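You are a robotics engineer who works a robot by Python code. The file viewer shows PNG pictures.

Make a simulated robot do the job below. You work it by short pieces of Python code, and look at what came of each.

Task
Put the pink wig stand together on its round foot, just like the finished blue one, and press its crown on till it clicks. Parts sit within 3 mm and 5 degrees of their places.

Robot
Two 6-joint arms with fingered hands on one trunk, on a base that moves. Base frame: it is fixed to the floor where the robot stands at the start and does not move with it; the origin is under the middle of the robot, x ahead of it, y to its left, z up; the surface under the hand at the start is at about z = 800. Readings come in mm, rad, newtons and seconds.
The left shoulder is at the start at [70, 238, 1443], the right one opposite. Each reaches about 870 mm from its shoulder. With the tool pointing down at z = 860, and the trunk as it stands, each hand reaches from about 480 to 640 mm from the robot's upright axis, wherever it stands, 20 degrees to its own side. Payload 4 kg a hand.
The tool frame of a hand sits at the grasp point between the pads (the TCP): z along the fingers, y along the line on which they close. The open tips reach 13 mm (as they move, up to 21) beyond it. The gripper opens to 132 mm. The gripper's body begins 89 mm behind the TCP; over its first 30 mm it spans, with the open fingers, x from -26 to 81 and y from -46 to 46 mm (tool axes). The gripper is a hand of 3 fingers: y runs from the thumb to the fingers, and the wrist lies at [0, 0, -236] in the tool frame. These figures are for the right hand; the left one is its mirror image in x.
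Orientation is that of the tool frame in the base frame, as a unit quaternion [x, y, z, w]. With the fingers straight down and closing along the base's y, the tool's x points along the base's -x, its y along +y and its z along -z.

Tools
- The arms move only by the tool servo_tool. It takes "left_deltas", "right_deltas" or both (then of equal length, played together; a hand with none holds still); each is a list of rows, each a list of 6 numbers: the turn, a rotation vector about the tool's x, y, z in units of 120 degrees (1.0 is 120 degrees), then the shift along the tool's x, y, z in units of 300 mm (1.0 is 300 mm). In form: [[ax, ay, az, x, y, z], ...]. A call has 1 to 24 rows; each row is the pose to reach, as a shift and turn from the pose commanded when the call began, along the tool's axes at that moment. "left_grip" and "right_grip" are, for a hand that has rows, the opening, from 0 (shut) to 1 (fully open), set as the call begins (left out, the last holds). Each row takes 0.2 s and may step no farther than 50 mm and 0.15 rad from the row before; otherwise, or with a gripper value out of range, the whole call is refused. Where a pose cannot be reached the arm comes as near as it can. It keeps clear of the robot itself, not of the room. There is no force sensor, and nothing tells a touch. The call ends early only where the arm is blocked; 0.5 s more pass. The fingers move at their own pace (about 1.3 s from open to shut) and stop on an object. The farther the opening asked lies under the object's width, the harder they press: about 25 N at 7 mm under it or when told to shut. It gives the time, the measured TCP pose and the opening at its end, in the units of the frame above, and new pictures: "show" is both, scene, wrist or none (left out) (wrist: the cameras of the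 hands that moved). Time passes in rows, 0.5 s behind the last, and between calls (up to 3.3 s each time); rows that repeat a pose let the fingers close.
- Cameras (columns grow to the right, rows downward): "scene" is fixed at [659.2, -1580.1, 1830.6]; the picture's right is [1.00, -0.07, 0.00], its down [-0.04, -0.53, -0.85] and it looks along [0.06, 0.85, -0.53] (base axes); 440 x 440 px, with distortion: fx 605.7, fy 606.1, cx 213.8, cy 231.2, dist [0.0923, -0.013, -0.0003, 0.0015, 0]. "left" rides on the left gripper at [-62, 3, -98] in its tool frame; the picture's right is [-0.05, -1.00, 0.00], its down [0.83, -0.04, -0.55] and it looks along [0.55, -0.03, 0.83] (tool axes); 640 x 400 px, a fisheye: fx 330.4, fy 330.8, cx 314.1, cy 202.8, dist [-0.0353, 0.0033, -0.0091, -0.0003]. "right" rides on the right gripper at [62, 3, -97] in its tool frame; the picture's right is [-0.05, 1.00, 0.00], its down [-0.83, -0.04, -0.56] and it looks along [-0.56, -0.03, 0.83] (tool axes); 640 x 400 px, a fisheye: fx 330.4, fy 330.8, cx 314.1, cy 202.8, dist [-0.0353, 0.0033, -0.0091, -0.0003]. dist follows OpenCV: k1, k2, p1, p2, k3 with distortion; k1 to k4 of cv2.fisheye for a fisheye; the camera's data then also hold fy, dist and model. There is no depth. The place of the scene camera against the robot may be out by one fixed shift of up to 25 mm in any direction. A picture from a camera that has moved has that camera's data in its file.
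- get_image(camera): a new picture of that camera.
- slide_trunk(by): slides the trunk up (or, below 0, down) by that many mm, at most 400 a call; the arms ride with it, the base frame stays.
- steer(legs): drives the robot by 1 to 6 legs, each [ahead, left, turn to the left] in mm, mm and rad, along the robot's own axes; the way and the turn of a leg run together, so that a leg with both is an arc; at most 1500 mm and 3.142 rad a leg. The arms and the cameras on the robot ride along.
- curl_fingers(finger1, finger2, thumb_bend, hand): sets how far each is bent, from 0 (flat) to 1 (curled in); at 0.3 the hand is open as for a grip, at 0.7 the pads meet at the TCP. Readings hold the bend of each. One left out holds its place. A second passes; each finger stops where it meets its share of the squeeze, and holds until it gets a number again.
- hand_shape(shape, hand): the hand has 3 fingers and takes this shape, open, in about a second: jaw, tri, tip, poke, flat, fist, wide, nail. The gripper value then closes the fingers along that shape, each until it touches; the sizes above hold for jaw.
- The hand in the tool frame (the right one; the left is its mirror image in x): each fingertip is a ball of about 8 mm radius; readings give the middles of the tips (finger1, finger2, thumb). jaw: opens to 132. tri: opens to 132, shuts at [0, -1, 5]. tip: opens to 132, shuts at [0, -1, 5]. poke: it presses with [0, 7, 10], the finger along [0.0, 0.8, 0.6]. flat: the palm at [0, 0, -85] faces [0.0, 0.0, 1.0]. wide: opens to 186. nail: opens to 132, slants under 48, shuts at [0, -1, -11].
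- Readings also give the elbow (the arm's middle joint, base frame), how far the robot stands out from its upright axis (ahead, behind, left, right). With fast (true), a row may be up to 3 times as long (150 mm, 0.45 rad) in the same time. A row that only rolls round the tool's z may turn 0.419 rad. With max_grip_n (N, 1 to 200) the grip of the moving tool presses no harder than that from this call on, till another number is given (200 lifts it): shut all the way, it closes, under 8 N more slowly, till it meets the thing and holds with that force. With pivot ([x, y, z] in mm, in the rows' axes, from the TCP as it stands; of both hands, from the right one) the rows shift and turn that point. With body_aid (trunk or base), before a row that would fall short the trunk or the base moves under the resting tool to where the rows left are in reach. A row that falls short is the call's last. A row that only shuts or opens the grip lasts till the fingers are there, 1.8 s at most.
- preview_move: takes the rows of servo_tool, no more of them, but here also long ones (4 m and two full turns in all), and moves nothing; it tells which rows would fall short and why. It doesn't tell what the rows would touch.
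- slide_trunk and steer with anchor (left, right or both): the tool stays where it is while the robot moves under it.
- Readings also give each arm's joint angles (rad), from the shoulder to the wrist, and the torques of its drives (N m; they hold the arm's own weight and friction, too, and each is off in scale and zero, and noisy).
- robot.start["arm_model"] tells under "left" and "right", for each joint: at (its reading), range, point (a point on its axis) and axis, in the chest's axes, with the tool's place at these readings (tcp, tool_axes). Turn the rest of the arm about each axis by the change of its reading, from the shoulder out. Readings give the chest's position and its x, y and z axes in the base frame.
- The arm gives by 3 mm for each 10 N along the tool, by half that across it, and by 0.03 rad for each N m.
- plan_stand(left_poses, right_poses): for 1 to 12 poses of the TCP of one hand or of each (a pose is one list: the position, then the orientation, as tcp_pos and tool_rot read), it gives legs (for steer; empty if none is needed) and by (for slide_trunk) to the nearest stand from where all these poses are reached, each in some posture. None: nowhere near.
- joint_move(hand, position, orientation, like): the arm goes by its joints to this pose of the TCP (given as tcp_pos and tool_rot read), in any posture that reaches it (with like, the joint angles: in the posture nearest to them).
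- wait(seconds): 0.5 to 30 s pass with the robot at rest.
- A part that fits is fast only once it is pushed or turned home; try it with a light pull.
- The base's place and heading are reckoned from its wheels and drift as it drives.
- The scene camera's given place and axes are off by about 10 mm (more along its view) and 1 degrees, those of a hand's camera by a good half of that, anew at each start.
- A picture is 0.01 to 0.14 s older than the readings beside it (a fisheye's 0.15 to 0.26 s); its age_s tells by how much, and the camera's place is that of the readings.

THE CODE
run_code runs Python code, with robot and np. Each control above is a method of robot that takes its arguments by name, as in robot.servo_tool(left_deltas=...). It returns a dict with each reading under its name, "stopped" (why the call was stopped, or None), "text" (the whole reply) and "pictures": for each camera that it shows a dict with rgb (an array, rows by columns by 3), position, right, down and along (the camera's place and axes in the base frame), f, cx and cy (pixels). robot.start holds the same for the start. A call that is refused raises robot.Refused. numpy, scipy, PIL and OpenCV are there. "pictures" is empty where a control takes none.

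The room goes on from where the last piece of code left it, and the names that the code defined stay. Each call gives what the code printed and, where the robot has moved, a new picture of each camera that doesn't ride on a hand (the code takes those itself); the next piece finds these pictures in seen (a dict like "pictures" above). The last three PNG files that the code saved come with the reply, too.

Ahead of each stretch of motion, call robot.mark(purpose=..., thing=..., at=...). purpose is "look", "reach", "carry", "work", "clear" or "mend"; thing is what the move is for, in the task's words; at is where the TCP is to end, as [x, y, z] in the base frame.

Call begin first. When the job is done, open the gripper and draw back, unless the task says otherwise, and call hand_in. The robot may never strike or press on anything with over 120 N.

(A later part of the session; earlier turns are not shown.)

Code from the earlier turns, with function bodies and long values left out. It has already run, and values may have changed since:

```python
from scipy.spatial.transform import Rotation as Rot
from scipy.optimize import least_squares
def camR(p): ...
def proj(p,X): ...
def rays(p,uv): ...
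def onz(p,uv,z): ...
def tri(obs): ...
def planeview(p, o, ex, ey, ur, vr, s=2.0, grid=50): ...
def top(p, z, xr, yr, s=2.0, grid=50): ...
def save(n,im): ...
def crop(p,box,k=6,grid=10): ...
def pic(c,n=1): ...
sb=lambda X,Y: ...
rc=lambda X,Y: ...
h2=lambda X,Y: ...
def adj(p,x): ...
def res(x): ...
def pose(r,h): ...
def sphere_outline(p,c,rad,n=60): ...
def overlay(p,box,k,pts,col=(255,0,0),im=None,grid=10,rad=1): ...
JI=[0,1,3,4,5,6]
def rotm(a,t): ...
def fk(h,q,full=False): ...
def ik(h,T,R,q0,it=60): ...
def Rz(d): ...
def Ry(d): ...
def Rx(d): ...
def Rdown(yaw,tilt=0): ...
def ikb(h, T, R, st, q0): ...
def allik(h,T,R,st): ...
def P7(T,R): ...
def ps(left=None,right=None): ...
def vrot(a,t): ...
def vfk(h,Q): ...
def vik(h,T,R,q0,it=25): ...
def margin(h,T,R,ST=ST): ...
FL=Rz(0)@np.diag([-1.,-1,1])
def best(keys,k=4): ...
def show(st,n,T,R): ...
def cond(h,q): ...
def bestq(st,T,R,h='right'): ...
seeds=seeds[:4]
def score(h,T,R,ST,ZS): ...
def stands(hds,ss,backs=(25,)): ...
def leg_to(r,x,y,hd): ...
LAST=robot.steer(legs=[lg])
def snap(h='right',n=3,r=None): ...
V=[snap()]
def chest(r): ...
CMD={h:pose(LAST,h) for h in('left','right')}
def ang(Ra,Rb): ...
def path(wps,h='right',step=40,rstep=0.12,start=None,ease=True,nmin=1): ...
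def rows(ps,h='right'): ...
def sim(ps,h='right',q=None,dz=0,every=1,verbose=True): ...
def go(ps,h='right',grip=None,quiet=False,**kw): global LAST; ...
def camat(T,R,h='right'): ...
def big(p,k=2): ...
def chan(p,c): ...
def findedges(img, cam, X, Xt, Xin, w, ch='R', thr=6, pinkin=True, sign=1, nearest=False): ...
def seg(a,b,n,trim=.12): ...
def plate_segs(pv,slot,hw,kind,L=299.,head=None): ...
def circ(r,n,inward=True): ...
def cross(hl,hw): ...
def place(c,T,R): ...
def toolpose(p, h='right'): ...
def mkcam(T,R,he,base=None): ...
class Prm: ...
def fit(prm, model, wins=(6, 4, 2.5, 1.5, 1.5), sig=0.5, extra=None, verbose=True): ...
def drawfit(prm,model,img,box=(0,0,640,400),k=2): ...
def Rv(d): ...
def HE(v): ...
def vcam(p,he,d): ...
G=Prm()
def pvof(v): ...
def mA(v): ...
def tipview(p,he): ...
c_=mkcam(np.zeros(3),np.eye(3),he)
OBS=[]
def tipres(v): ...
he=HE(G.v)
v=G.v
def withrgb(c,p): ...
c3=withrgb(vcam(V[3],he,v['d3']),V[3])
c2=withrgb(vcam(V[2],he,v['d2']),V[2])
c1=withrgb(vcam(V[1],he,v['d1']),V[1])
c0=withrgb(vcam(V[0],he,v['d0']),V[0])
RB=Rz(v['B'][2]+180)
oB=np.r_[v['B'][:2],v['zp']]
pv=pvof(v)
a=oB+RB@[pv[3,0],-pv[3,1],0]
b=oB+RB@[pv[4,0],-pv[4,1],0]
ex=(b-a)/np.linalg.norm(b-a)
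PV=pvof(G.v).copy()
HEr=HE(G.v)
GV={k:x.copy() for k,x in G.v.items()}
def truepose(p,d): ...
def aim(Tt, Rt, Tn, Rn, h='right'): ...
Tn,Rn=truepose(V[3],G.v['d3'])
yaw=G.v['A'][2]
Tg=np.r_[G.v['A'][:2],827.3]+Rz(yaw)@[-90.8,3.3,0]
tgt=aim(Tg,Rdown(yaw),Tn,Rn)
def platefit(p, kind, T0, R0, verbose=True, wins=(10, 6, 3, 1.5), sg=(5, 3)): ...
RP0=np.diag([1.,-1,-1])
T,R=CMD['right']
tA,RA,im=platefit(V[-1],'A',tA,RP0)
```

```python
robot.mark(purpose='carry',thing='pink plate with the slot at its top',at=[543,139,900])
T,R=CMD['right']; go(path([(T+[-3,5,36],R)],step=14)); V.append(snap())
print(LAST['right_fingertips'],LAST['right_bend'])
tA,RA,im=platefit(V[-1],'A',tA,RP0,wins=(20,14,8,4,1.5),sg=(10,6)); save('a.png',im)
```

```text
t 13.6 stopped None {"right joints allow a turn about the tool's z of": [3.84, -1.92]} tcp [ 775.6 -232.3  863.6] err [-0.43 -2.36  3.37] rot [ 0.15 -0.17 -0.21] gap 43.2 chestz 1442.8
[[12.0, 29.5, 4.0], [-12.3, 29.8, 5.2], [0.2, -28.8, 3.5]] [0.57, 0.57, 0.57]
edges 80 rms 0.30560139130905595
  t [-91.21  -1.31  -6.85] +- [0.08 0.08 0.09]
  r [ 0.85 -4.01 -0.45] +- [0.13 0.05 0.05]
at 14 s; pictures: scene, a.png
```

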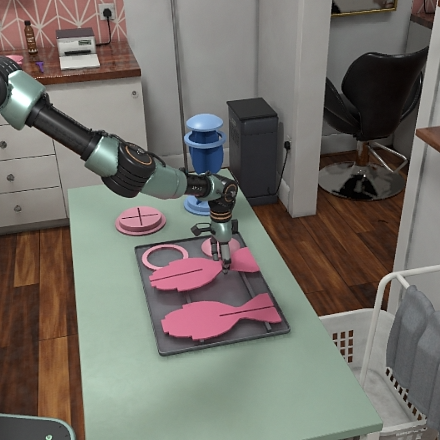

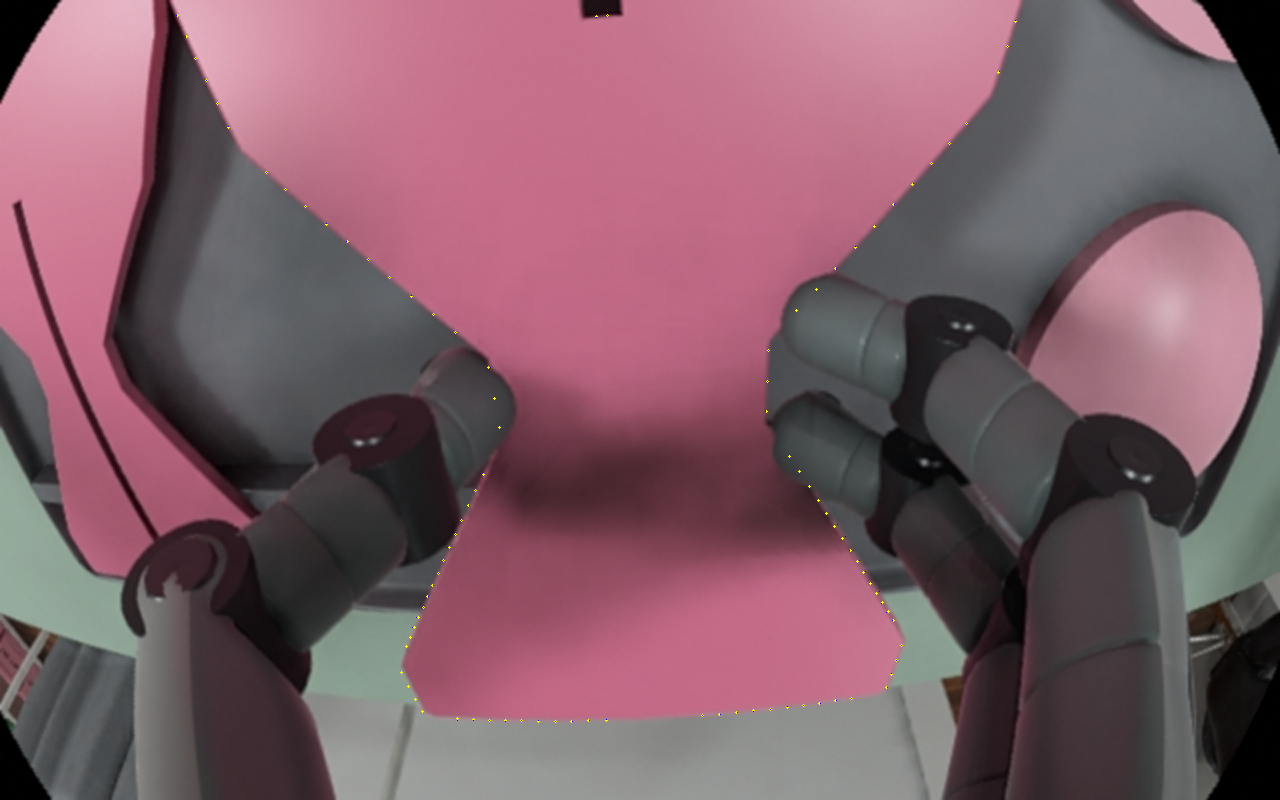

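```python
p=snap(); _=platefit(p,'A',tA,RA,wins=(4,2,1.5))
FOOT=GV['foot'].copy()
print(onz(c1,[h2(475,665),h2(717,672),h2(595,600)],812), onz(c0,[h2(397,605)],812))
c,Rc_=chest(LAST); qn=np.array(LAST['right_joint angles']); print(qn)
for z in (1040,1080,1120):
  for sd in seeds+[np.array([.6,-.2,0,.8,1.3,1.4,-2.8])]:
    q,e=ik('right',Rc_.T@(np.array([FOOT[0]-2,FOOT[1],z])-c),Rc_.T@Rdown(FOOT[3],90),sd)
    if e<1: print(z,q,round(cond('right',q)))
```

```text
edges 81 rms 0.29600016972139753
  t [-91.22  -1.36  -6.85] +- [0.08 0.08 0.09]
  r [-0.   -0.    0.02] +- [0.13 0.05 0.05]
[[843.13 176.3  812.  ]
 [704.14 261.45 812.  ]
 [732.   154.19 812.  ]] [[702.29 264.38 812.  ]]
[-0.11  0.95  0.    0.92  1.11 -1.11 -0.96]
1040 [ 0.45 -0.19  0.    0.76 -1.82 -1.39  0.35] 81
1040 [ 0.45 -0.19  0.    0.76 -1.82 -1.39  0.35] 81
1040 [ 0.45 -0.19  0.    0.76 -1.82 -1.39  0.35] 81
1040 [ 0.45 -0.19  0.    0.76  1.32  1.39 -2.79] 81
1040 [ 0.45 -0.19  0.    0.76  1.32  1.39 -2.79] 81
1080 [ 0.39 -0.21  0.    1.   -1.81 -1.35  0.18] 112
1080 [ 0.39 -0.21  0.    1.   -1.81 -1.35  0.18] 112
1080 [ 0.39 -0.21  0.    1.   -1.81 -1.35  0.18] 112
1080 [ 0.39 -0.21  0.    1.    1.33  1.35 -2.96] 112
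1080 [ 0.39 -0.21  0.    1.    1.33  1.35 -2.96] 112
1120 [ 0.35 -0.23  0.    1.17 -1.8  -1.32  0.04] 133
1120 [ 0.35 -0.23  0.    1.17 -1.8  -1.32  0.04] 133
1120 [ 0.35 -0.23  0.    1.17 -1.8  -1.32  0.04] 133
at 14 s; pictures: none, as the robot has not moved
```

```python
BLUE=np.array([772,222.])
OUT=np.array([[0,60],[22,60],[93,22],[140,58],[205,73],[236,69],[288,36],[300,25]]); OUT=np.vstack([OUT,OUT*[1,-1]]); OUT=np.c_[OUT,np.zeros(len(OUT))]
def check(ps,q=None,dz=0,tP=None,RP=None,h='right'):
    c,Rc_=chest(LAST); c=c+[0,0,dz]; q=np.array(LAST[h+'_joint angles']) if q is None else q
    for i,(T,R) in enumerate(ps):
        qp=q; q,e=ik(h,Rc_.T@(T-c),Rc_.T@R,q); X=(OUT@RP.T+tP)@R.T+T; J=fk(h,q,True)[2]@Rc_.T+c
        print(i,T.round(),q[JI],'e%.1f c%.0f dq%.2f'%(e,cond(h,q),np.abs(q-qp).max()),'minz %.0f blue %.0f'%(X[:,2].min(),np.linalg.norm(X[:,:2]-BLUE,axis=1).min()),'g',R.T@[0,0,-1],'wr',J[4].round())
    return q
def slerp(Ra,Rb,t): return Ra@Rot.from_rotvec(t*Rot.from_matrix(Ra.T@Rb).as_rotvec()).as_matrix()
RX=Rdown(FOOT[3],90); T0,R0=CMD['right']
qb=np.array([.39,-.21,0,1.,-1.81,-1.35,.18])
for t in (.25,.5,.75):
    T,R=fk('right',qn+(qb-qn)*t); T=Rc_@T+c; R=Rc_@R; print(t,T.round(),R[:,2],R[:,0])
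```

```text
0.25 [ 735. -219.  803.] [ 0.23 -0.24 -0.94] [-0.96 -0.18 -0.19]
0.5 [ 702. -132.  813.] [ 0.57 -0.29 -0.77] [-0.82 -0.28 -0.51]
0.75 [648.   5. 906.] [ 0.88 -0.13 -0.45] [-0.47 -0.26 -0.84]
at 14 s; pictures: none, as the robot has not moved
```

```python
def Rup(yaw): return Rdown(yaw,90)@FL
RX=Rup(FOOT[3]); print(RX)
def wfk(q,h='right',dz=0):
    c,Rc_=chest(LAST); T,R=fk(h,q); return Rc_@T+c+[0,0,dz],Rc_@R
def wik(T,R,q,h='right',dz=0):
    c,Rc_=chest(LAST); return ik(h,Rc_.T@(np.array(T,float)-c-[0,0,dz]),Rc_.T@R,np.array(q,float))
for sd in ([.39,-.21,0,1.,1.33,1.35,.18],[.39,-.21,0,1.,-1.81,-1.35,-2.9]):
    qb,e=wik([FOOT[0]-2,FOOT[1],1060],RX,sd); print(qb,e, wik([FOOT[0]-2,FOOT[1],900],RX,qb,dz=-150))
    for t in np.linspace(0,1,11):
        T,R=wfk(qn+(qb-qn)*t); X=(OUT@RA.T+tA)@R.T+T
        print('  %.1f'%t,T.round(),'z',R[:,2],'g',R.T@[0,0,-1],'minz %.0f blue %.0f'%(X[:,2].min(),np.linalg.norm(X[:,:2]-BLUE,axis=1).min()))
```

```text
[[ 0.    0.08  1.  ]
 [ 0.   -1.    0.08]
 [ 1.    0.   -0.  ]]
[ 0.41 -0.2   0.    0.89  1.33  1.37  0.26] 0.012269397141898572 (array([ 0.43, -0.2 ,  0.  ,  0.83,  1.33,  1.38,  0.3 ]), np.float64(0.002767396466218117))
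  0.0 [ 776. -234.  865.] z [ 0.  0. -1.] g [ 0. -0.  1.] minz 850 blue 396
  0.1 [ 761. -152.  838.] z [ 0.08  0.25 -0.96] g [ 0.07 -0.26  0.96] minz 801 blue 322
  0.2 [746. -71. 831.] z [ 0.18  0.47 -0.86] g [ 0.06 -0.5   0.86] minz 779 blue 235
  0.3 [731.   2. 842.] z [ 0.29  0.64 -0.72] g [-0.03 -0.7   0.72] minz 788 blue 169
  0.4 [715.  62. 866.] z [ 0.41  0.73 -0.54] g [-0.18 -0.82  0.54] minz 804 blue 129
  0.5 [699. 109. 899.] z [ 0.54  0.76 -0.37] g [-0.37 -0.85  0.37] minz 815 blue 107
  0.6 [680. 139. 935.] z [ 0.67  0.71 -0.21] g [-0.58 -0.79  0.21] minz 835 blue 106
  0.7 [657. 155. 971.] z [ 0.79  0.61 -0.08] g [-0.76 -0.65  0.08] minz 863 blue 119
  0.8 [ 628.  159. 1004.] z [ 0.89  0.46 -0.01] g [-0.9  -0.45  0.01] minz 895 blue 146
  0.9 [ 590.  152. 1034.] z [0.96 0.27 0.02] g [-0.98 -0.22 -0.02] minz 931 blue 184
  1.0 [ 544.  139. 1060.] z [1.   0.08 0.  ] g [-1.  0. -0.] minz 968 blue 223
[ 0.41 -0.2   0.    0.89 -1.81 -1.37 -2.88] 0.012680552767526483 (array([ 0.43, -0.2 ,  0.  ,  0.83, -1.82, -1.38, -2.84]), np.float64(0.0027756834179415773))
  0.0 [ 776. -234.  865.] z [ 0.  0. -1.] g [ 0. -0.  1.] minz 850 blue 396
  0.1 [ 759. -240.  832.] z [ 0.07 -0.12 -0.99] g [0.02 0.14 0.99] minz 810 blue 374
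  0.2 [ 744. -236.  809.] z [ 0.17 -0.23 -0.96] g [-0.03  0.28  0.96] minz 784 blue 354
  0.3 [ 731. -219.  797.] z [ 0.29 -0.3  -0.91] g [-0.12  0.39  0.91] minz 768 blue 340
  0.4 [ 718. -190.  796.] z [ 0.42 -0.34 -0.84] g [-0.26  0.47  0.84] minz 749 blue 330
  0.5 [ 704. -150.  807.] z [ 0.56 -0.34 -0.76] g [-0.41  0.51  0.76] minz 744 blue 272
  0.6 [ 687. -100.  831.] z [ 0.7  -0.3  -0.65] g [-0.58  0.49  0.65] minz 753 blue 224
  0.7 [665. -42. 868.] z [ 0.82 -0.23 -0.52] g [-0.74  0.43  0.52] minz 779 blue 195
  0.8 [635.  20. 919.] z [ 0.92 -0.13 -0.37] g [-0.87  0.31  0.37] minz 823 blue 189
  0.9 [595.  82. 983.] z [ 0.98 -0.02 -0.19] g [-0.97  0.17  0.19] minz 887 blue 167
  1.0 [ 544.  139. 1060.] z [1.   0.08 0.  ] g [-1.  0. -0.] minz 968 blue 223
at 14 s; pictures: none, as the robot has not moved
```

```python
from scipy.interpolate import PchipInterpolator
def hybrid(qa,qb,Ts,ts,n=14,h='right',dz=0,wt=lambda t:t):
    f=PchipInterpolator(ts,np.array(Ts,float)); q=qa.copy(); out=[]
    for t in np.linspace(0,1,n+1)[1:]:
        q[4:]=qa[4:]+(qb[4:]-qa[4:])*wt(t)
        def r(x): q[[0,1,3]]=x; return wfk(q,h,dz)[0]-f(t)
        s=least_squares(r,q[[0,1,3]].copy()); r(s.x); out.append(wfk(q,h,dz))
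    return out
REND=RX@Rz(5); TEND=np.array([FOOT[0]-3,FOOT[1],1090])
qb,e=wik(TEND,REND,[.39,-.21,0,1.,-1.81,-1.35,-2.9]); print(qb,e)
wp=hybrid(qn,qb,[T0,[745,-200,915],[680,-90,985],[600,50,1050],TEND],[0,.2,.45,.72,1],n=8)
wp[-1]=(TEND,REND)
PC=path(wp,step=45,rstep=.145); print(len(PC))
check(PC,tP=tA,RP=RA)
print(robot.preview_move(right_deltas=rows(PC[::2]))['text'])
```

```text
[ 0.37 -0.22  0.    1.05 -1.81 -1.34 -2.91] 0.0005411966960050987
28
0 [ 775. -230.  863.] [-0.09  0.93  0.92  1.05 -1.12 -1.  ] e0.0 c85 dq0.06 minz 845 blue 385 g [0.02 0.02 1.  ] wr [ 770. -225. 1099.]
1 [ 773. -228.  869.] [-0.14  0.94  1.01  1.   -1.12 -1.04] e0.0 c92 dq0.09 minz 844 blue 372 g [0.04 0.06 1.  ] wr [ 758. -218. 1104.]
2 [ 770. -226.  874.] [-0.18  0.95  1.1   0.94 -1.13 -1.07] e0.0 c99 dq0.09 minz 844 blue 359 g [0.07 0.1  0.99] wr [ 745. -211. 1109.]
3 [ 766. -223.  881.] [-0.22  0.96  1.18  0.88 -1.13 -1.11] e0.0 c104 dq0.08 minz 846 blue 348 g [0.08 0.15 0.99] wr [ 730. -204. 1113.]
4 [ 763. -220.  887.] [-0.26  0.97  1.26  0.82 -1.13 -1.15] e0.0 c108 dq0.08 minz 849 blue 338 g [0.09 0.2  0.98] wr [ 715. -199. 1117.]
5 [ 759. -216.  893.] [-0.3   0.98  1.34  0.76 -1.14 -1.2 ] e0.0 c111 dq0.08 minz 853 blue 331 g [0.09 0.25 0.96] wr [ 700. -194. 1121.]
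6 [ 755. -212.  900.] [-0.33  0.99  1.41  0.69 -1.14 -1.24] e0.0 c113 dq0.07 minz 857 blue 326 g [0.09 0.3  0.95] wr [ 684. -190. 1124.]
7 [ 751. -207.  907.] [-0.36  0.99  1.48  0.62 -1.15 -1.29] e0.0 c114 dq0.07 minz 863 blue 323 g [0.08 0.36 0.93] wr [ 667. -186. 1127.]
8 [ 746. -201.  914.] [-0.39  0.99  1.54  0.54 -1.16 -1.35] e0.0 c115 dq0.08 minz 869 blue 322 g [0.06 0.41 0.91] wr [ 650. -183. 1129.]
9 [ 740. -193.  922.] [-0.42  0.99  1.61  0.46 -1.17 -1.4 ] e0.0 c116 dq0.08 minz 877 blue 323 g [0.04 0.46 0.89] wr [ 632. -181. 1132.]
10 [ 733. -184.  930.] [-0.45  0.99  1.67  0.37 -1.17 -1.45] e0.0 c115 dq0.08 minz 886 blue 318 g [0.01 0.5  0.86] wr [ 614. -181. 1134.]
11 [ 725. -171.  940.] [-0.47  0.97  1.74  0.28 -1.17 -1.52] e0.0 c115 dq0.09 minz 895 blue 297 g [-0.01  0.55  0.84] wr [ 595. -179. 1137.]
12 [ 714. -151.  951.] [-0.46  0.93  1.8   0.17 -1.18 -1.6 ] e0.0 c119 dq0.11 minz 906 blue 275 g [-0.03  0.6   0.8 ] wr [ 574. -173. 1140.]
13 [ 701. -128.  965.] [-0.44  0.85  1.85  0.02 -1.2  -1.69] e0.0 c128 dq0.15 minz 918 blue 255 g [-0.05  0.67  0.74] wr [ 548. -166. 1141.]
14 [683. -96. 982.] [-0.39  0.72  1.9  -0.17 -1.22 -1.82] e0.0 c145 dq0.19 minz 934 blue 234 g [-0.08  0.74  0.67] wr [ 516. -149. 1141.]
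15 [ 663.  -61. 1000.] [-0.31  0.55  1.91 -0.37 -1.23 -1.95] e0.0 c166 dq0.19 minz 948 blue 218 g [-0.1   0.79  0.6 ] wr [ 486. -124. 1142.]
16 [ 644.  -26. 1016.] [-0.2   0.37  1.89 -0.55 -1.24 -2.07] e0.0 c187 dq0.18 minz 960 blue 204 g [-0.12  0.83  0.55] wr [ 457.  -89. 1146.]
17 [ 624.    9. 1032.] [-0.08  0.19  1.83 -0.74 -1.26 -2.2 ] e0.0 c200 dq0.19 minz 969 blue 196 g [-0.18  0.84  0.51] wr [ 428.  -46. 1152.]
18 [ 605.   42. 1046.] [ 0.03  0.04  1.74 -0.94 -1.27 -2.33] e0.0 c196 dq0.20 minz 972 blue 198 g [-0.31  0.83  0.47] wr [ 400.   -1. 1157.]
19 [ 592.   63. 1056.] [ 0.11 -0.05  1.64 -1.09 -1.29 -2.43] e0.0 c187 dq0.15 minz 972 blue 203 g [-0.44  0.79  0.42] wr [ 380.   31. 1156.]
20 [ 582.   79. 1063.] [ 0.17 -0.1   1.55 -1.21 -1.3  -2.51] e0.0 c178 dq0.12 minz 971 blue 209 g [-0.56  0.74  0.38] wr [ 365.   55. 1153.]
21 [ 574.   92. 1069.] [ 0.22 -0.14  1.47 -1.32 -1.3  -2.59] e0.0 c168 dq0.11 minz 971 blue 209 g [-0.67  0.67  0.33] wr [ 352.   73. 1148.]
22 [ 567.  103. 1074.] [ 0.26 -0.17  1.39 -1.42 -1.31 -2.65] e0.0 c159 dq0.10 minz 972 blue 203 g [-0.76  0.58  0.28] wr [ 341.   88. 1140.]
23 [ 560.  113. 1079.] [ 0.29 -0.19  1.3  -1.51 -1.32 -2.71] e0.0 c150 dq0.09 minz 975 blue 201 g [-0.85  0.49  0.22] wr [ 330.  101. 1131.]
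24 [ 554.  122. 1083.] [ 0.32 -0.2   1.22 -1.6  -1.33 -2.77] e0.0 c140 dq0.09 minz 978 blue 204 g [-0.91  0.38  0.16] wr [ 321.  110. 1120.]
25 [ 549.  130. 1086.] [ 0.35 -0.21  1.14 -1.69 -1.34 -2.82] e0.0 c130 dq0.09 minz 984 blue 210 g [-0.96  0.27  0.09] wr [ 314.  117. 1109.]
26 [ 545.  136. 1089.] [ 0.37 -0.22  1.07 -1.77 -1.34 -2.88] e0.0 c121 dq0.08 minz 991 blue 220 g [-0.99  0.15  0.03] wr [ 309.  120. 1096.]
27 [ 543.  139. 1090.] [ 0.37 -0.22  1.05 -1.81 -1.34 -2.91] e0.0 c118 dq0.04 minz 994 blue 226 g [-1.    0.09  0.  ] wr [ 307.  120. 1090.]
right hand would fall short: row 13, 14 (row 13: the arm would meet the robot's body; short by 26.0 mm and 0.332 rad; the last pose is in reach with the trunk moved by 50.0 mm; with body_aid the robot looks for a place from which the rows are in reach)
right fingertips at the last pose, as now bent (base frame): [[552.0, 103.0, 1098.0], [551.0, 107.0, 1074.0], [547.0, 163.0, 1095.0]]
at 14 s; pictures: scene
```

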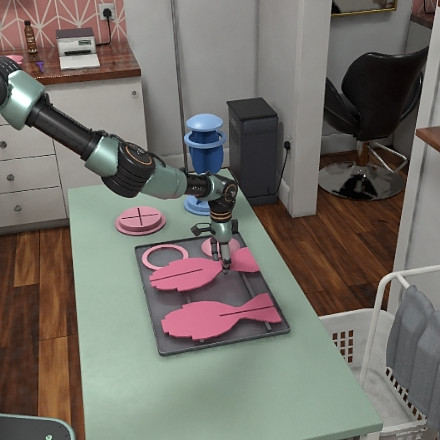

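```python
def pv_(ps,h='right'):
    t=robot.preview_move(**{h+'_deltas':rows(ps,h)})['text']; return t.split('\n')[0][:330]
for z in (1090,1060,1030,1000):
  for dx,dy in((0,0),(0,-30),(30,0)):
    TE=np.array([FOOT[0]-3+dx,FOOT[1]+dy,z]); qb,e=wik(TE,REND,[.39,-.21,0,1.,-1.81,-1.35,-2.9])
    wp=hybrid(qn,qb,[T0,[745,-200,915],[680,-90,970],[610,40,min(z,1030)],TE],[0,.2,.45,.72,1],n=16); wp[-1]=(TE,REND)
    print(z,dx,dy,qb[JI],round(e,1),pv_(wp))
```

```text
1090 0 0 [ 0.37 -0.22  1.05 -1.81 -1.34 -2.91] 0.0 right hand would fall short: row 15, 16 (row 15: the arm would meet the robot's body; short by 21.0 mm and 0.209 rad; the last pose is in reach with the trunk moved by 50.0 mm; with body_aid the robot looks for a place from which the rows are in reach)
1090 0 -30 [ 0.26 -0.22  1.21 -1.81 -1.31 -2.96] 0.0 right hand would fall short: row 15, 16 (row 15: the arm would meet the robot's body; short by 15.0 mm and 0.175 rad; the last pose is in reach with the trunk moved by -500.0 mm; with body_aid the robot looks for a place from which the rows are in reach)
1090 30 0 [ 0.39 -0.16  1.04 -1.75 -1.32 -2.91] 0.0 every row is in reach
1060 0 0 [ 0.41 -0.2   0.89 -1.82 -1.37 -2.8 ] 0.0 right hand would fall short: row 15, 16 (row 15: the arm would meet the robot's body; short by 14.0 mm and 0.157 rad; the last pose is in reach with the trunk moved by 50.0 mm; with body_aid the robot looks for a place from which the rows are in reach)
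1060 0 -30 [ 0.29 -0.2   1.08 -1.82 -1.34 -2.85] 0.0 right hand would fall short: row 15, 16 (row 15: the arm would meet the robot's body; short by 11.0 mm and 0.157 rad; the last pose is in reach with the trunk moved by -550.0 mm; with body_aid the robot looks for a place from which the rows are in reach)
1060 30 0 [ 0.43 -0.15  0.88 -1.77 -1.34 -2.79] 0.0 every row is in reach
1030 0 0 [ 0.48 -0.19  0.68 -1.82 -1.4  -2.66] 0.0 every row is in reach
1030 0 -30 [ 0.33 -0.19  0.91 -1.83 -1.36 -2.73] 0.0 right hand would fall short: row 15, 16 (row 15: the arm would meet the robot's body; short by 5.0 mm and 0.087 rad; the last pose is in reach with the trunk moved by 50.0 mm; with body_aid the robot looks for a place from which the rows are in reach)
1030 30 0 [ 0.5  -0.14  0.67 -1.79 -1.37 -2.65] 0.0 every row is in reach
1000 0 0 [ 0.7  -0.17  0.19 -1.82 -1.47 -2.38] 0.5 every row is in reach
1000 0 -30 [ 0.41 -0.17  0.7  -1.83 -1.4  -2.59] 0.0 every row is in reach
1000 30 0 [ 0.74 -0.12  0.13 -1.81 -1.43 -2.35] 1.8 every row is in reach
at 14 s; pictures: scene
```

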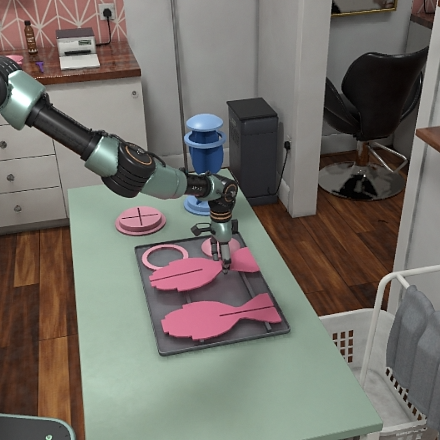

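```python
bx,by,bh=LAST['robot x, y, heading']; b0=np.array([bx,by,0])
def pre_turn(T,R,fw,th):
    d=Rz(np.degrees(bh)+th/2)@[fw,0,0]; return b0+Rz(-th)@(np.array(T)-b0-d),Rz(-th)@R
for fw,th in((20,8),(30,9),(40,10),(10,9)):
    for z in (1085,1040):
        TE,RE=pre_turn([FOOT[0]-3,FOOT[1],z],REND,fw,th); qb,e=wik(TE,RE,[.39,-.21,0,1.,-1.81,-1.35,-2.9]); print(fw,th,z,TE.round(),qb[JI],round(e,1),round(cond('right',qb)))
TE,RE=pre_turn([FOOT[0]-3,FOOT[1],1075],REND,25,9); qb,e=wik(TE,RE,[.39,-.21,0,1.,-1.81,-1.35,-2.9])
wp=hybrid(qn,qb,[T0,[750,-205,915],[700,-130,980],[645,-40,1040],TE],[0,.2,.45,.72,1],n=8); wp[-1]=(TE,RE)
PC=path(wp,step=45,rstep=.148); print(len(PC)); check(PC,tP=tA,RP=RA); print(pv_(PC[1::2] if len(PC)%2==0 else PC[::2]))
```

```text
20 8 1085 [ 599.   46. 1085.] [ 0.2  -0.09  1.3  -1.67 -1.4  -2.99] 0.0 150
20 8 1040 [ 599.   46. 1040.] [ 0.24 -0.08  1.11 -1.69 -1.41 -2.83] 0.0 126
30 9 1085 [ 602.   27. 1085.] [ 0.15 -0.08  1.36 -1.66 -1.41 -3.  ] 0.0 157
30 9 1040 [ 602.   27. 1040.] [ 0.19 -0.07  1.17 -1.67 -1.42 -2.84] 0.0 135
40 10 1085 [ 606.    8. 1085.] [ 0.11 -0.06  1.42 -1.64 -1.42 -3.  ] 2.0 164
40 10 1040 [ 606.    8. 1040.] [ 0.14 -0.05  1.24 -1.65 -1.43 -2.86] 0.0 142
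10 9 1085 [ 609.   46. 1085.] [ 0.22 -0.07  1.28 -1.65 -1.41 -2.98] 0.0 147
10 9 1040 [ 609.   46. 1040.] [ 0.26 -0.06  1.08 -1.67 -1.42 -2.82] 0.0 123
25
0 [ 775. -229.  863.] [-0.09  0.93  0.92  1.05 -1.12 -1.  ] e0.0 c85 dq0.06 minz 845 blue 385 g [0.02 0.02 1.  ] wr [ 770. -225. 1100.]
1 [ 773. -228.  870.] [-0.14  0.94  1.02  0.99 -1.13 -1.04] e0.0 c93 dq0.09 minz 845 blue 371 g [0.04 0.07 1.  ] wr [ 758. -217. 1105.]
2 [ 770. -225.  876.] [-0.18  0.95  1.11  0.94 -1.13 -1.08] e0.0 c99 dq0.09 minz 846 blue 357 g [0.06 0.11 0.99] wr [ 744. -209. 1110.]
3 [ 767. -223.  883.] [-0.22  0.97  1.19  0.88 -1.14 -1.13] e0.0 c104 dq0.08 minz 849 blue 346 g [0.08 0.16 0.98] wr [ 730. -202. 1115.]
4 [ 764. -220.  890.] [-0.26  0.98  1.27  0.82 -1.14 -1.17] e0.0 c108 dq0.08 minz 853 blue 337 g [0.09 0.21 0.97] wr [ 715. -197. 1120.]
5 [ 760. -216.  897.] [-0.3   0.99  1.35  0.75 -1.15 -1.22] e0.0 c111 dq0.08 minz 857 blue 331 g [0.08 0.26 0.96] wr [ 699. -192. 1124.]
6 [ 757. -212.  904.] [-0.33  0.99  1.42  0.68 -1.15 -1.27] e0.0 c113 dq0.07 minz 862 blue 327 g [0.07 0.32 0.95] wr [ 683. -188. 1127.]
7 [ 753. -208.  911.] [-0.37  1.    1.49  0.61 -1.16 -1.33] e0.0 c114 dq0.08 minz 868 blue 326 g [0.06 0.37 0.93] wr [ 666. -185. 1130.]
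8 [ 748. -202.  918.] [-0.4   1.    1.55  0.53 -1.17 -1.39] e0.0 c114 dq0.08 minz 876 blue 326 g [0.03 0.43 0.9 ] wr [ 649. -183. 1132.]
9 [ 743. -196.  926.] [-0.43  1.    1.62  0.44 -1.18 -1.45] e0.0 c114 dq0.08 minz 885 blue 329 g [0.   0.48 0.88] wr [ 631. -181. 1134.]
10 [ 737. -188.  935.] [-0.45  0.99  1.68  0.35 -1.19 -1.51] e0.0 c114 dq0.09 minz 895 blue 317 g [-0.04  0.52  0.85] wr [ 613. -180. 1136.]
11 [ 729. -176.  945.] [-0.47  0.98  1.74  0.25 -1.2  -1.58] e0.0 c115 dq0.10 minz 906 blue 299 g [-0.08  0.57  0.82] wr [ 594. -179. 1138.]
12 [ 721. -163.  955.] [-0.48  0.94  1.8   0.14 -1.22 -1.67] e0.0 c118 dq0.12 minz 913 blue 283 g [-0.12  0.62  0.78] wr [ 573. -177. 1139.]
13 [ 711. -147.  968.] [-0.48  0.89  1.86  0.01 -1.23 -1.76] e0.0 c122 dq0.13 minz 918 blue 269 g [-0.17  0.66  0.73] wr [ 551. -174. 1140.]
14 [ 698. -126.  983.] [-0.46  0.79  1.9  -0.16 -1.24 -1.88] e0.0 c133 dq0.17 minz 924 blue 256 g [-0.23  0.71  0.66] wr [ 525. -167. 1139.]
15 [ 680.  -98. 1003.] [-0.38  0.61  1.93 -0.4  -1.28 -2.05] e0.0 c156 dq0.24 minz 934 blue 241 g [-0.3   0.77  0.57] wr [ 491. -145. 1137.]
16 [ 660.  -65. 1025.] [-0.26  0.39  1.91 -0.66 -1.3  -2.24] e0.0 c184 dq0.26 minz 946 blue 225 g [-0.4   0.79  0.47] wr [ 456. -107. 1137.]
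17 [ 644.  -39. 1041.] [-0.14  0.22  1.84 -0.89 -1.32 -2.41] e0.0 c198 dq0.23 minz 952 blue 213 g [-0.52  0.76  0.4 ] wr [ 429.  -65. 1136.]
18 [ 634.  -22. 1050.] [-0.06  0.11  1.75 -1.07 -1.35 -2.53] e0.0 c196 dq0.17 minz 954 blue 207 g [-0.63  0.69  0.34] wr [ 413.  -32. 1132.]
19 [ 626.   -8. 1057.] [ 0.01  0.04  1.67 -1.2  -1.36 -2.63] e0.0 c189 dq0.14 minz 956 blue 204 g [-0.74  0.61  0.29] wr [ 400.   -7. 1126.]
20 [ 620.    3. 1063.] [ 0.06 -0.    1.59 -1.32 -1.37 -2.72] e0.0 c182 dq0.12 minz 959 blue 204 g [-0.83  0.51  0.23] wr [ 390.   11. 1118.]
21 [ 614.   13. 1067.] [ 0.1  -0.03  1.5  -1.43 -1.38 -2.79] e0.0 c173 dq0.11 minz 963 blue 205 g [-0.9   0.4   0.17] wr [ 382.   27. 1107.]
22 [ 610.   21. 1071.] [ 0.13 -0.06  1.42 -1.53 -1.39 -2.86] e0.0 c164 dq0.10 minz 969 blue 206 g [-0.96  0.28  0.1 ] wr [ 375.   39. 1096.]
23 [ 606.   29. 1074.] [ 0.16 -0.07  1.34 -1.62 -1.4  -2.93] e0.0 c155 dq0.09 minz 976 blue 204 g [-0.99  0.15  0.03] wr [ 370.   47. 1082.]
24 [ 604.   32. 1075.] [ 0.17 -0.07  1.3  -1.66 -1.41 -2.96] e0.0 c150 dq0.04 minz 979 blue 200 g [-1.    0.09 -0.  ] wr [ 368.   50. 1075.]
every row is in reach
at 14 s; pictures: scene
```

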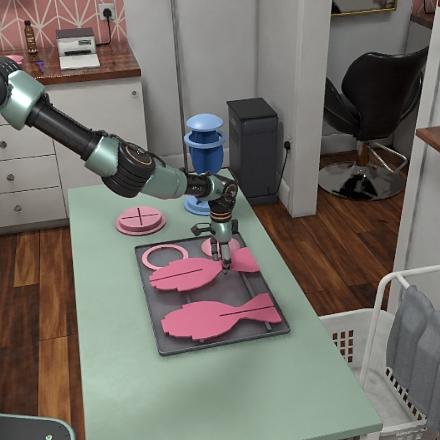

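```python
FW,TH=18,8
TE,RE=pre_turn([FOOT[0]-3,FOOT[1],1050],RX@Rz(4),FW,TH); qb,e=wik(TE,RE,[.39,-.21,0,1.,-1.81,-1.35,-2.9]); print(qb,e)
wp=hybrid(qn,qb,[T0,[750,-205,910],[700,-125,970],[645,-30,1022],TE],[0,.2,.45,.72,1],n=8); wp[-1]=(TE,RE)
PC=path(wp,step=45,rstep=.148); print(len(PC))
if len(PC)>24: PC=path(wp,step=45,rstep=.148,ease=False); print(len(PC))
mz=min(((OUT@RA.T+tA)@R.T+T)[:,2].min() for T,R in PC); t=pv_(PC); print(mz,t)
if len(PC)<=24 and mz>840 and t.startswith('every'):
    go(PC); V.append(snap()); print(LAST['right_joint angles'],LAST['right_fingertips'])
    tA,RA,im=platefit(V[-1],'A',tA,RA,wins=(20,14,8,4,1.5),sg=(10,6)); save('a.png',im); print(np.degrees(Rot.from_matrix(RA@RP0.T).as_rotvec()))
```

```text
[ 0.23 -0.08  0.    1.14 -1.68 -1.41 -2.88] 0.0012498778110299137
25
24
844.0465852048967 every row is in reach
t 19.4 stopped None {"right joints allow a turn about the tool's z of": [5.76, 0.0]} tcp [ 598.1   45.4 1050.8] err [-1.29 -2.49  0.8 ] rot [ 0.3   0.04 -0.29] gap 43.0 chestz 1442.0
[0.215, -0.079, 0.0, 1.18, -1.679, -1.408, -2.889] [[12.0, 29.5, 4.0], [-11.1, 29.4, 4.7], [0.2, -28.8, 3.5]]
edges 58 rms 0.4064616365620532
  t [-90.94  -0.78  -6.75] +- [0.09 0.09 0.16]
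  r [-0.04 -0.35 -0.3 ] +- [0.19 0.08 0.06]
[ 0.81 -4.35 -0.75]
at 19 s; pictures: scene, a.png
```

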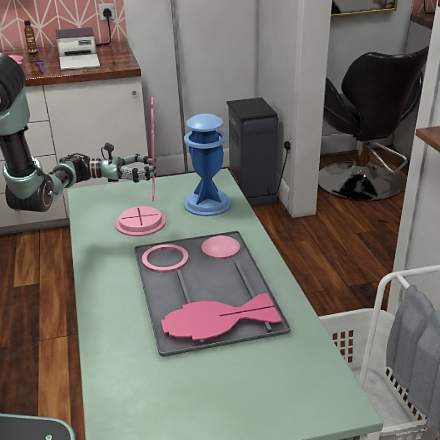

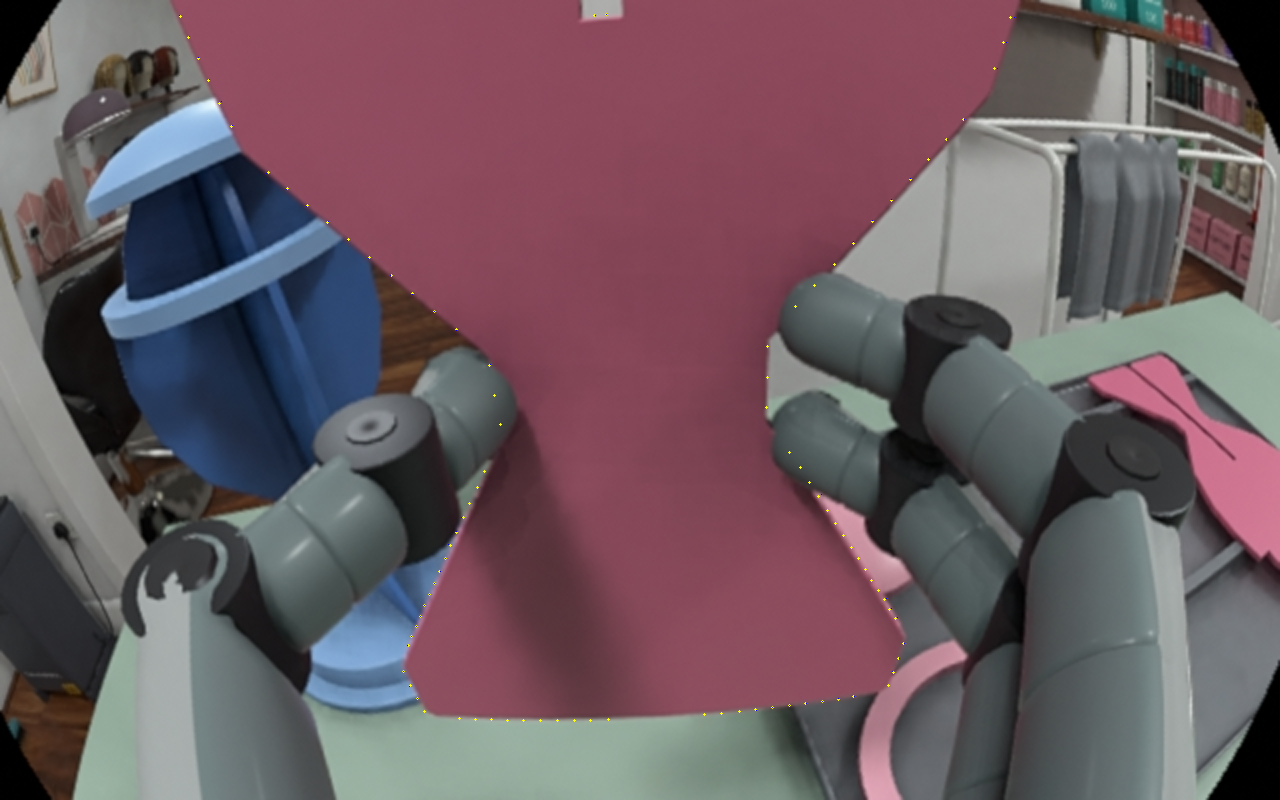

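```python
def resync():
    for h in('left','right'): CMD[h]=pose(LAST,h)
def base_move(fn,**kw):
    # the commanded poses ride with the chest
    global LAST
    c0_,R0_=chest(LAST); LAST=fn(**kw); c1_,R1_=chest(LAST)
    dy=np.degrees(np.arctan2(R1_[1,0],R1_[0,0])-np.arctan2(R0_[1,0],R0_[0,0])); M=Rz(dy)
    for h in CMD: CMD[h]=(c1_+M@(CMD[h][0]-c0_),M@CMD[h][1])
    print('t',LAST['t'],LAST['stopped'],{k:v for k,v in LAST.items() if k not in robot.start and k!='pictures'},LAST['robot x, y, heading'],LAST['chest position'],'tcp',LAST['right_tcp_pos'],'cmd',CMD['right'][0])
base_move(robot.steer,legs=[[FW,0,float(np.radians(TH))]])
if LAST['stopped'] is None:
    base_move(robot.slide_trunk,by=-95)
V.append(snap()); save('a.png',big(V[-1])); save('b.png',big(pic('left',1)))
```

```text
t 21.1 None {} [48.5, -329.0, 1.441] [50.8, -323.8, 1442.0] tcp [546.1, 133.8, 1050.0] cmd [ 545.46  135.25 1050.  ]
t 22.8 None {} [48.5, -329.0, 1.439] [50.6, -324.7, 1348.2] tcp [545.7, 133.3, 955.5] cmd [545.26 134.35 956.2 ]
at 23 s; pictures: scene, a.png, b.png
```

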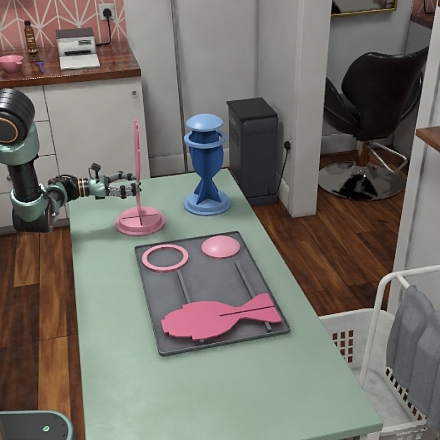

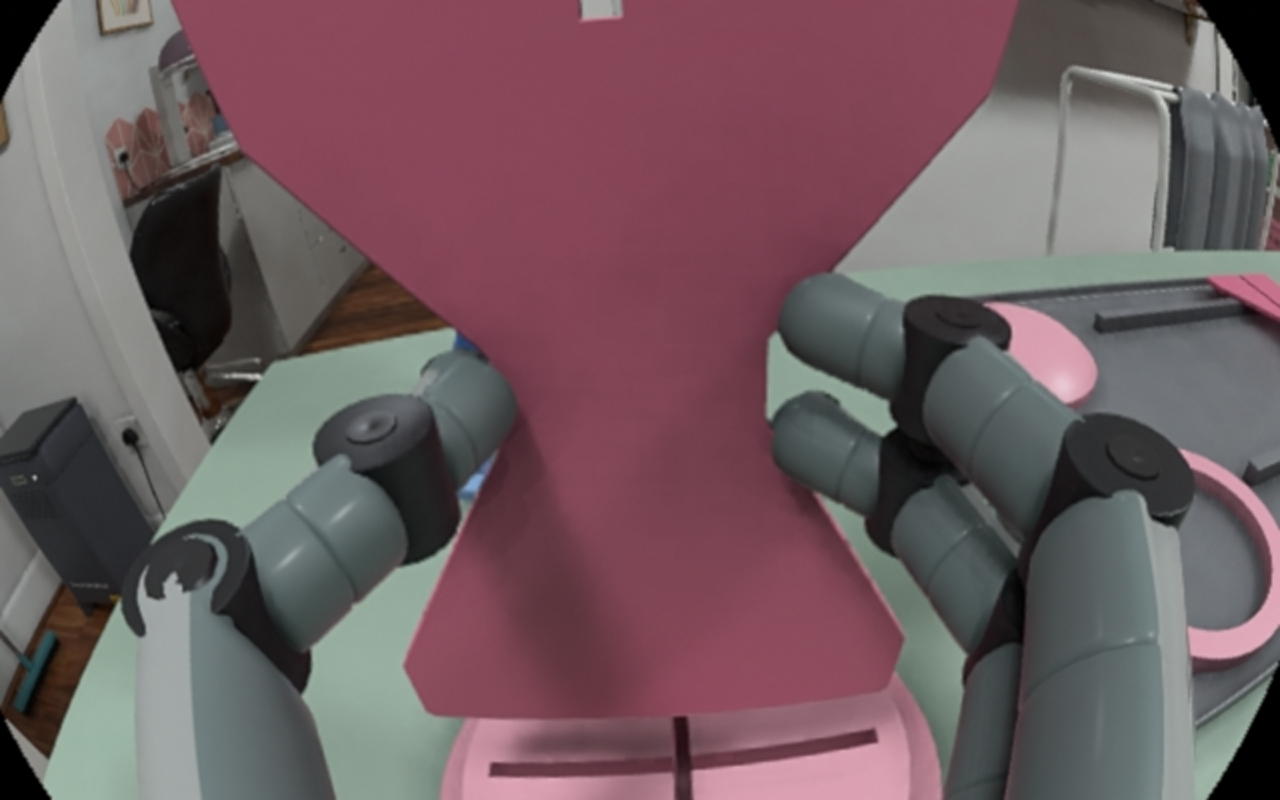

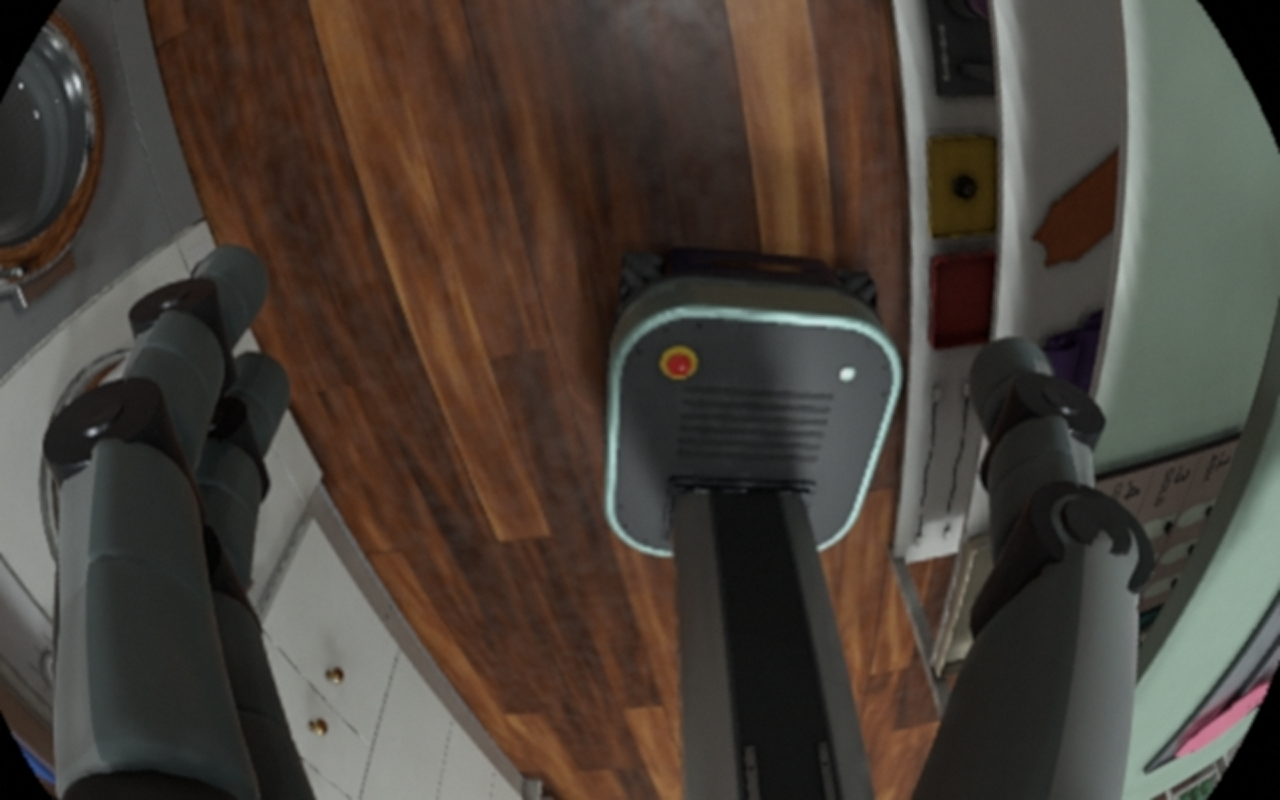

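```python
def chan(p,c):
    key='ch_'+c
    if key not in p:
        f=p['rgb'].astype(float)
        p[key]={'R':f[...,0],'G':f[...,1],'C':f[...,0]-f[...,1],'Y':f@[.3,.59,.11]}[c]
    return p[key]
def fit(prm,model,wins=(6,4,2.5,1.5,1.5),sig=.5,extra=None,verbose=True):
    for w in wins:
        M=model(prm.v); E=[findedges(im,c,*cv,w,**{k:x for k,x in o.items() if k not in('b','mask')}) for im,c,cv,o in M]; fs=max(.4,w/3)
        E=[(e,n,ok&(o['mask'](e) if 'mask' in o else True)) for (e,n,ok),(im,c,cv,o) in zip(E,M)]
        def res(x):
            v=prm.unpack(x); r=np.concatenate([((proj(c,cv[0][ok])-e[ok])*n[ok]).sum(1)-o.get('b',0) for (im,c,cv,o),(e,n,ok) in zip(model(v),E) if ok.any()])
            r=np.sign(r)*fs*np.sqrt(np.log1p((r/fs)**2))/sig
            return np.r_[r,x,extra(v) if extra else []]
        so=least_squares(res,prm.pack(),max_nfev=12); prm.v=prm.unpack(so.x)
    n=sum(ok.sum() for e,nn,ok in E); C=np.linalg.inv(so.jac.T@so.jac); sd=np.sqrt(np.diag(C)); i=0; prm.sd={}
    for k in prm.v: m=len(prm.v[k]); prm.sd[k]=sd[i:i+m]*prm.sg[k]; i+=m
    prm.E=E; prm.cov=C; prm.rms=np.sqrt(np.mean(so.fun[:n]**2))*sig; prm.n=n
    if verbose:
        print('edges',n,'rms',prm.rms)
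        for k in prm.v: print(' ',k,prm.v[k],'+-',prm.sd[k])
    return prm
G.add('b',0,.4); G.add('fr',70,2)
def mA2(v):
    M=[(i,c,cv,{'b':v['b'][0]}) for i,c,cv,o in mA(v)]
    f=place(circ(v['fr'][0],60),v['foot'][:3],np.eye(3))
    return M+[(V[0],M[0][1],f,{'b':v['b'][0],'thr':10}),(V[1],M[2][1],f,{'b':v['b'][0],'thr':10})]
fit(G,mA2,wins=(2.5,1.5),extra=tipres,sig=.35)
save('a.png',crop(V[-1],(190,310,490,400),5,0)); save('b.png',crop(V[5],(190,300,300,370),10,0))
```

```text
edges 1398 rms 0.18293738568501744
  he [-4.69 -1.43  7.8   0.18  0.    0.35 -0.    0.65  0.26] +- [0.76 0.45 1.25 0.1  0.1  0.14 0.   0.52 0.43]
  d0 [ 0.06 -0.08  0.49  0.12  0.03 -0.1 ] +- [0.57 0.58 0.51 0.07 0.08 0.08]
  d1 [-0.85  0.45  0.39 -0.01 -0.    0.28] +- [0.43 0.44 0.38 0.07 0.07 0.06]
  d2 [ 0.22 -0.67 -0.73 -0.1   0.07 -0.1 ] +- [0.44 0.49 0.37 0.05 0.07 0.06]
  d3 [ 0.44  0.33  0.57 -0.07  0.03 -0.11] +- [0.51 0.53 0.42 0.06 0.06 0.06]
  base0 [  5.46 -37.56  -2.58] +- [1.2  1.12 0.13]
  d9 [ 0.    0.   -0.62  0.07 -0.06 -0.  ] +- [0.7  0.7  0.5  0.06 0.06 0.1 ]
  A [ 870.55 -228.5     6.77] +- [1.24 0.84 0.14]
  B [ 892.08 -392.7     6.78] +- [1.34 1.06 0.16]
  zp [826.81] +- [1.58]
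  pv [ 59.89  22.23  60.06  85.21  22.08  99.94  21.99 139.92  57.99 175.19  71.09 205.02  73.   235.08  69.04] +- [0.23 0.26 0.22 0.36 0.12 0.36 0.13 0.49 0.22 0.69 0.25 1.08 0.24 0.76 0.29]
  slot [149.98 150.21   2.76 300.1 ] +- [0.49 0.5  0.05 0.93]
  foot [545.43 138.92 830.77   4.52] +- [0.97 1.24 1.65 0.15]
  fs [60.18  2.71] +- [0.24 0.05]
  ring [617.04 -98.3  818.06  69.85  55.55] +- [0.72 0.66 1.61 0.21 0.17]
  b [0.22] +- [0.03]
  fr [69.22] +- [0.25]
at 23 s; pictures: a.png, b.png
```

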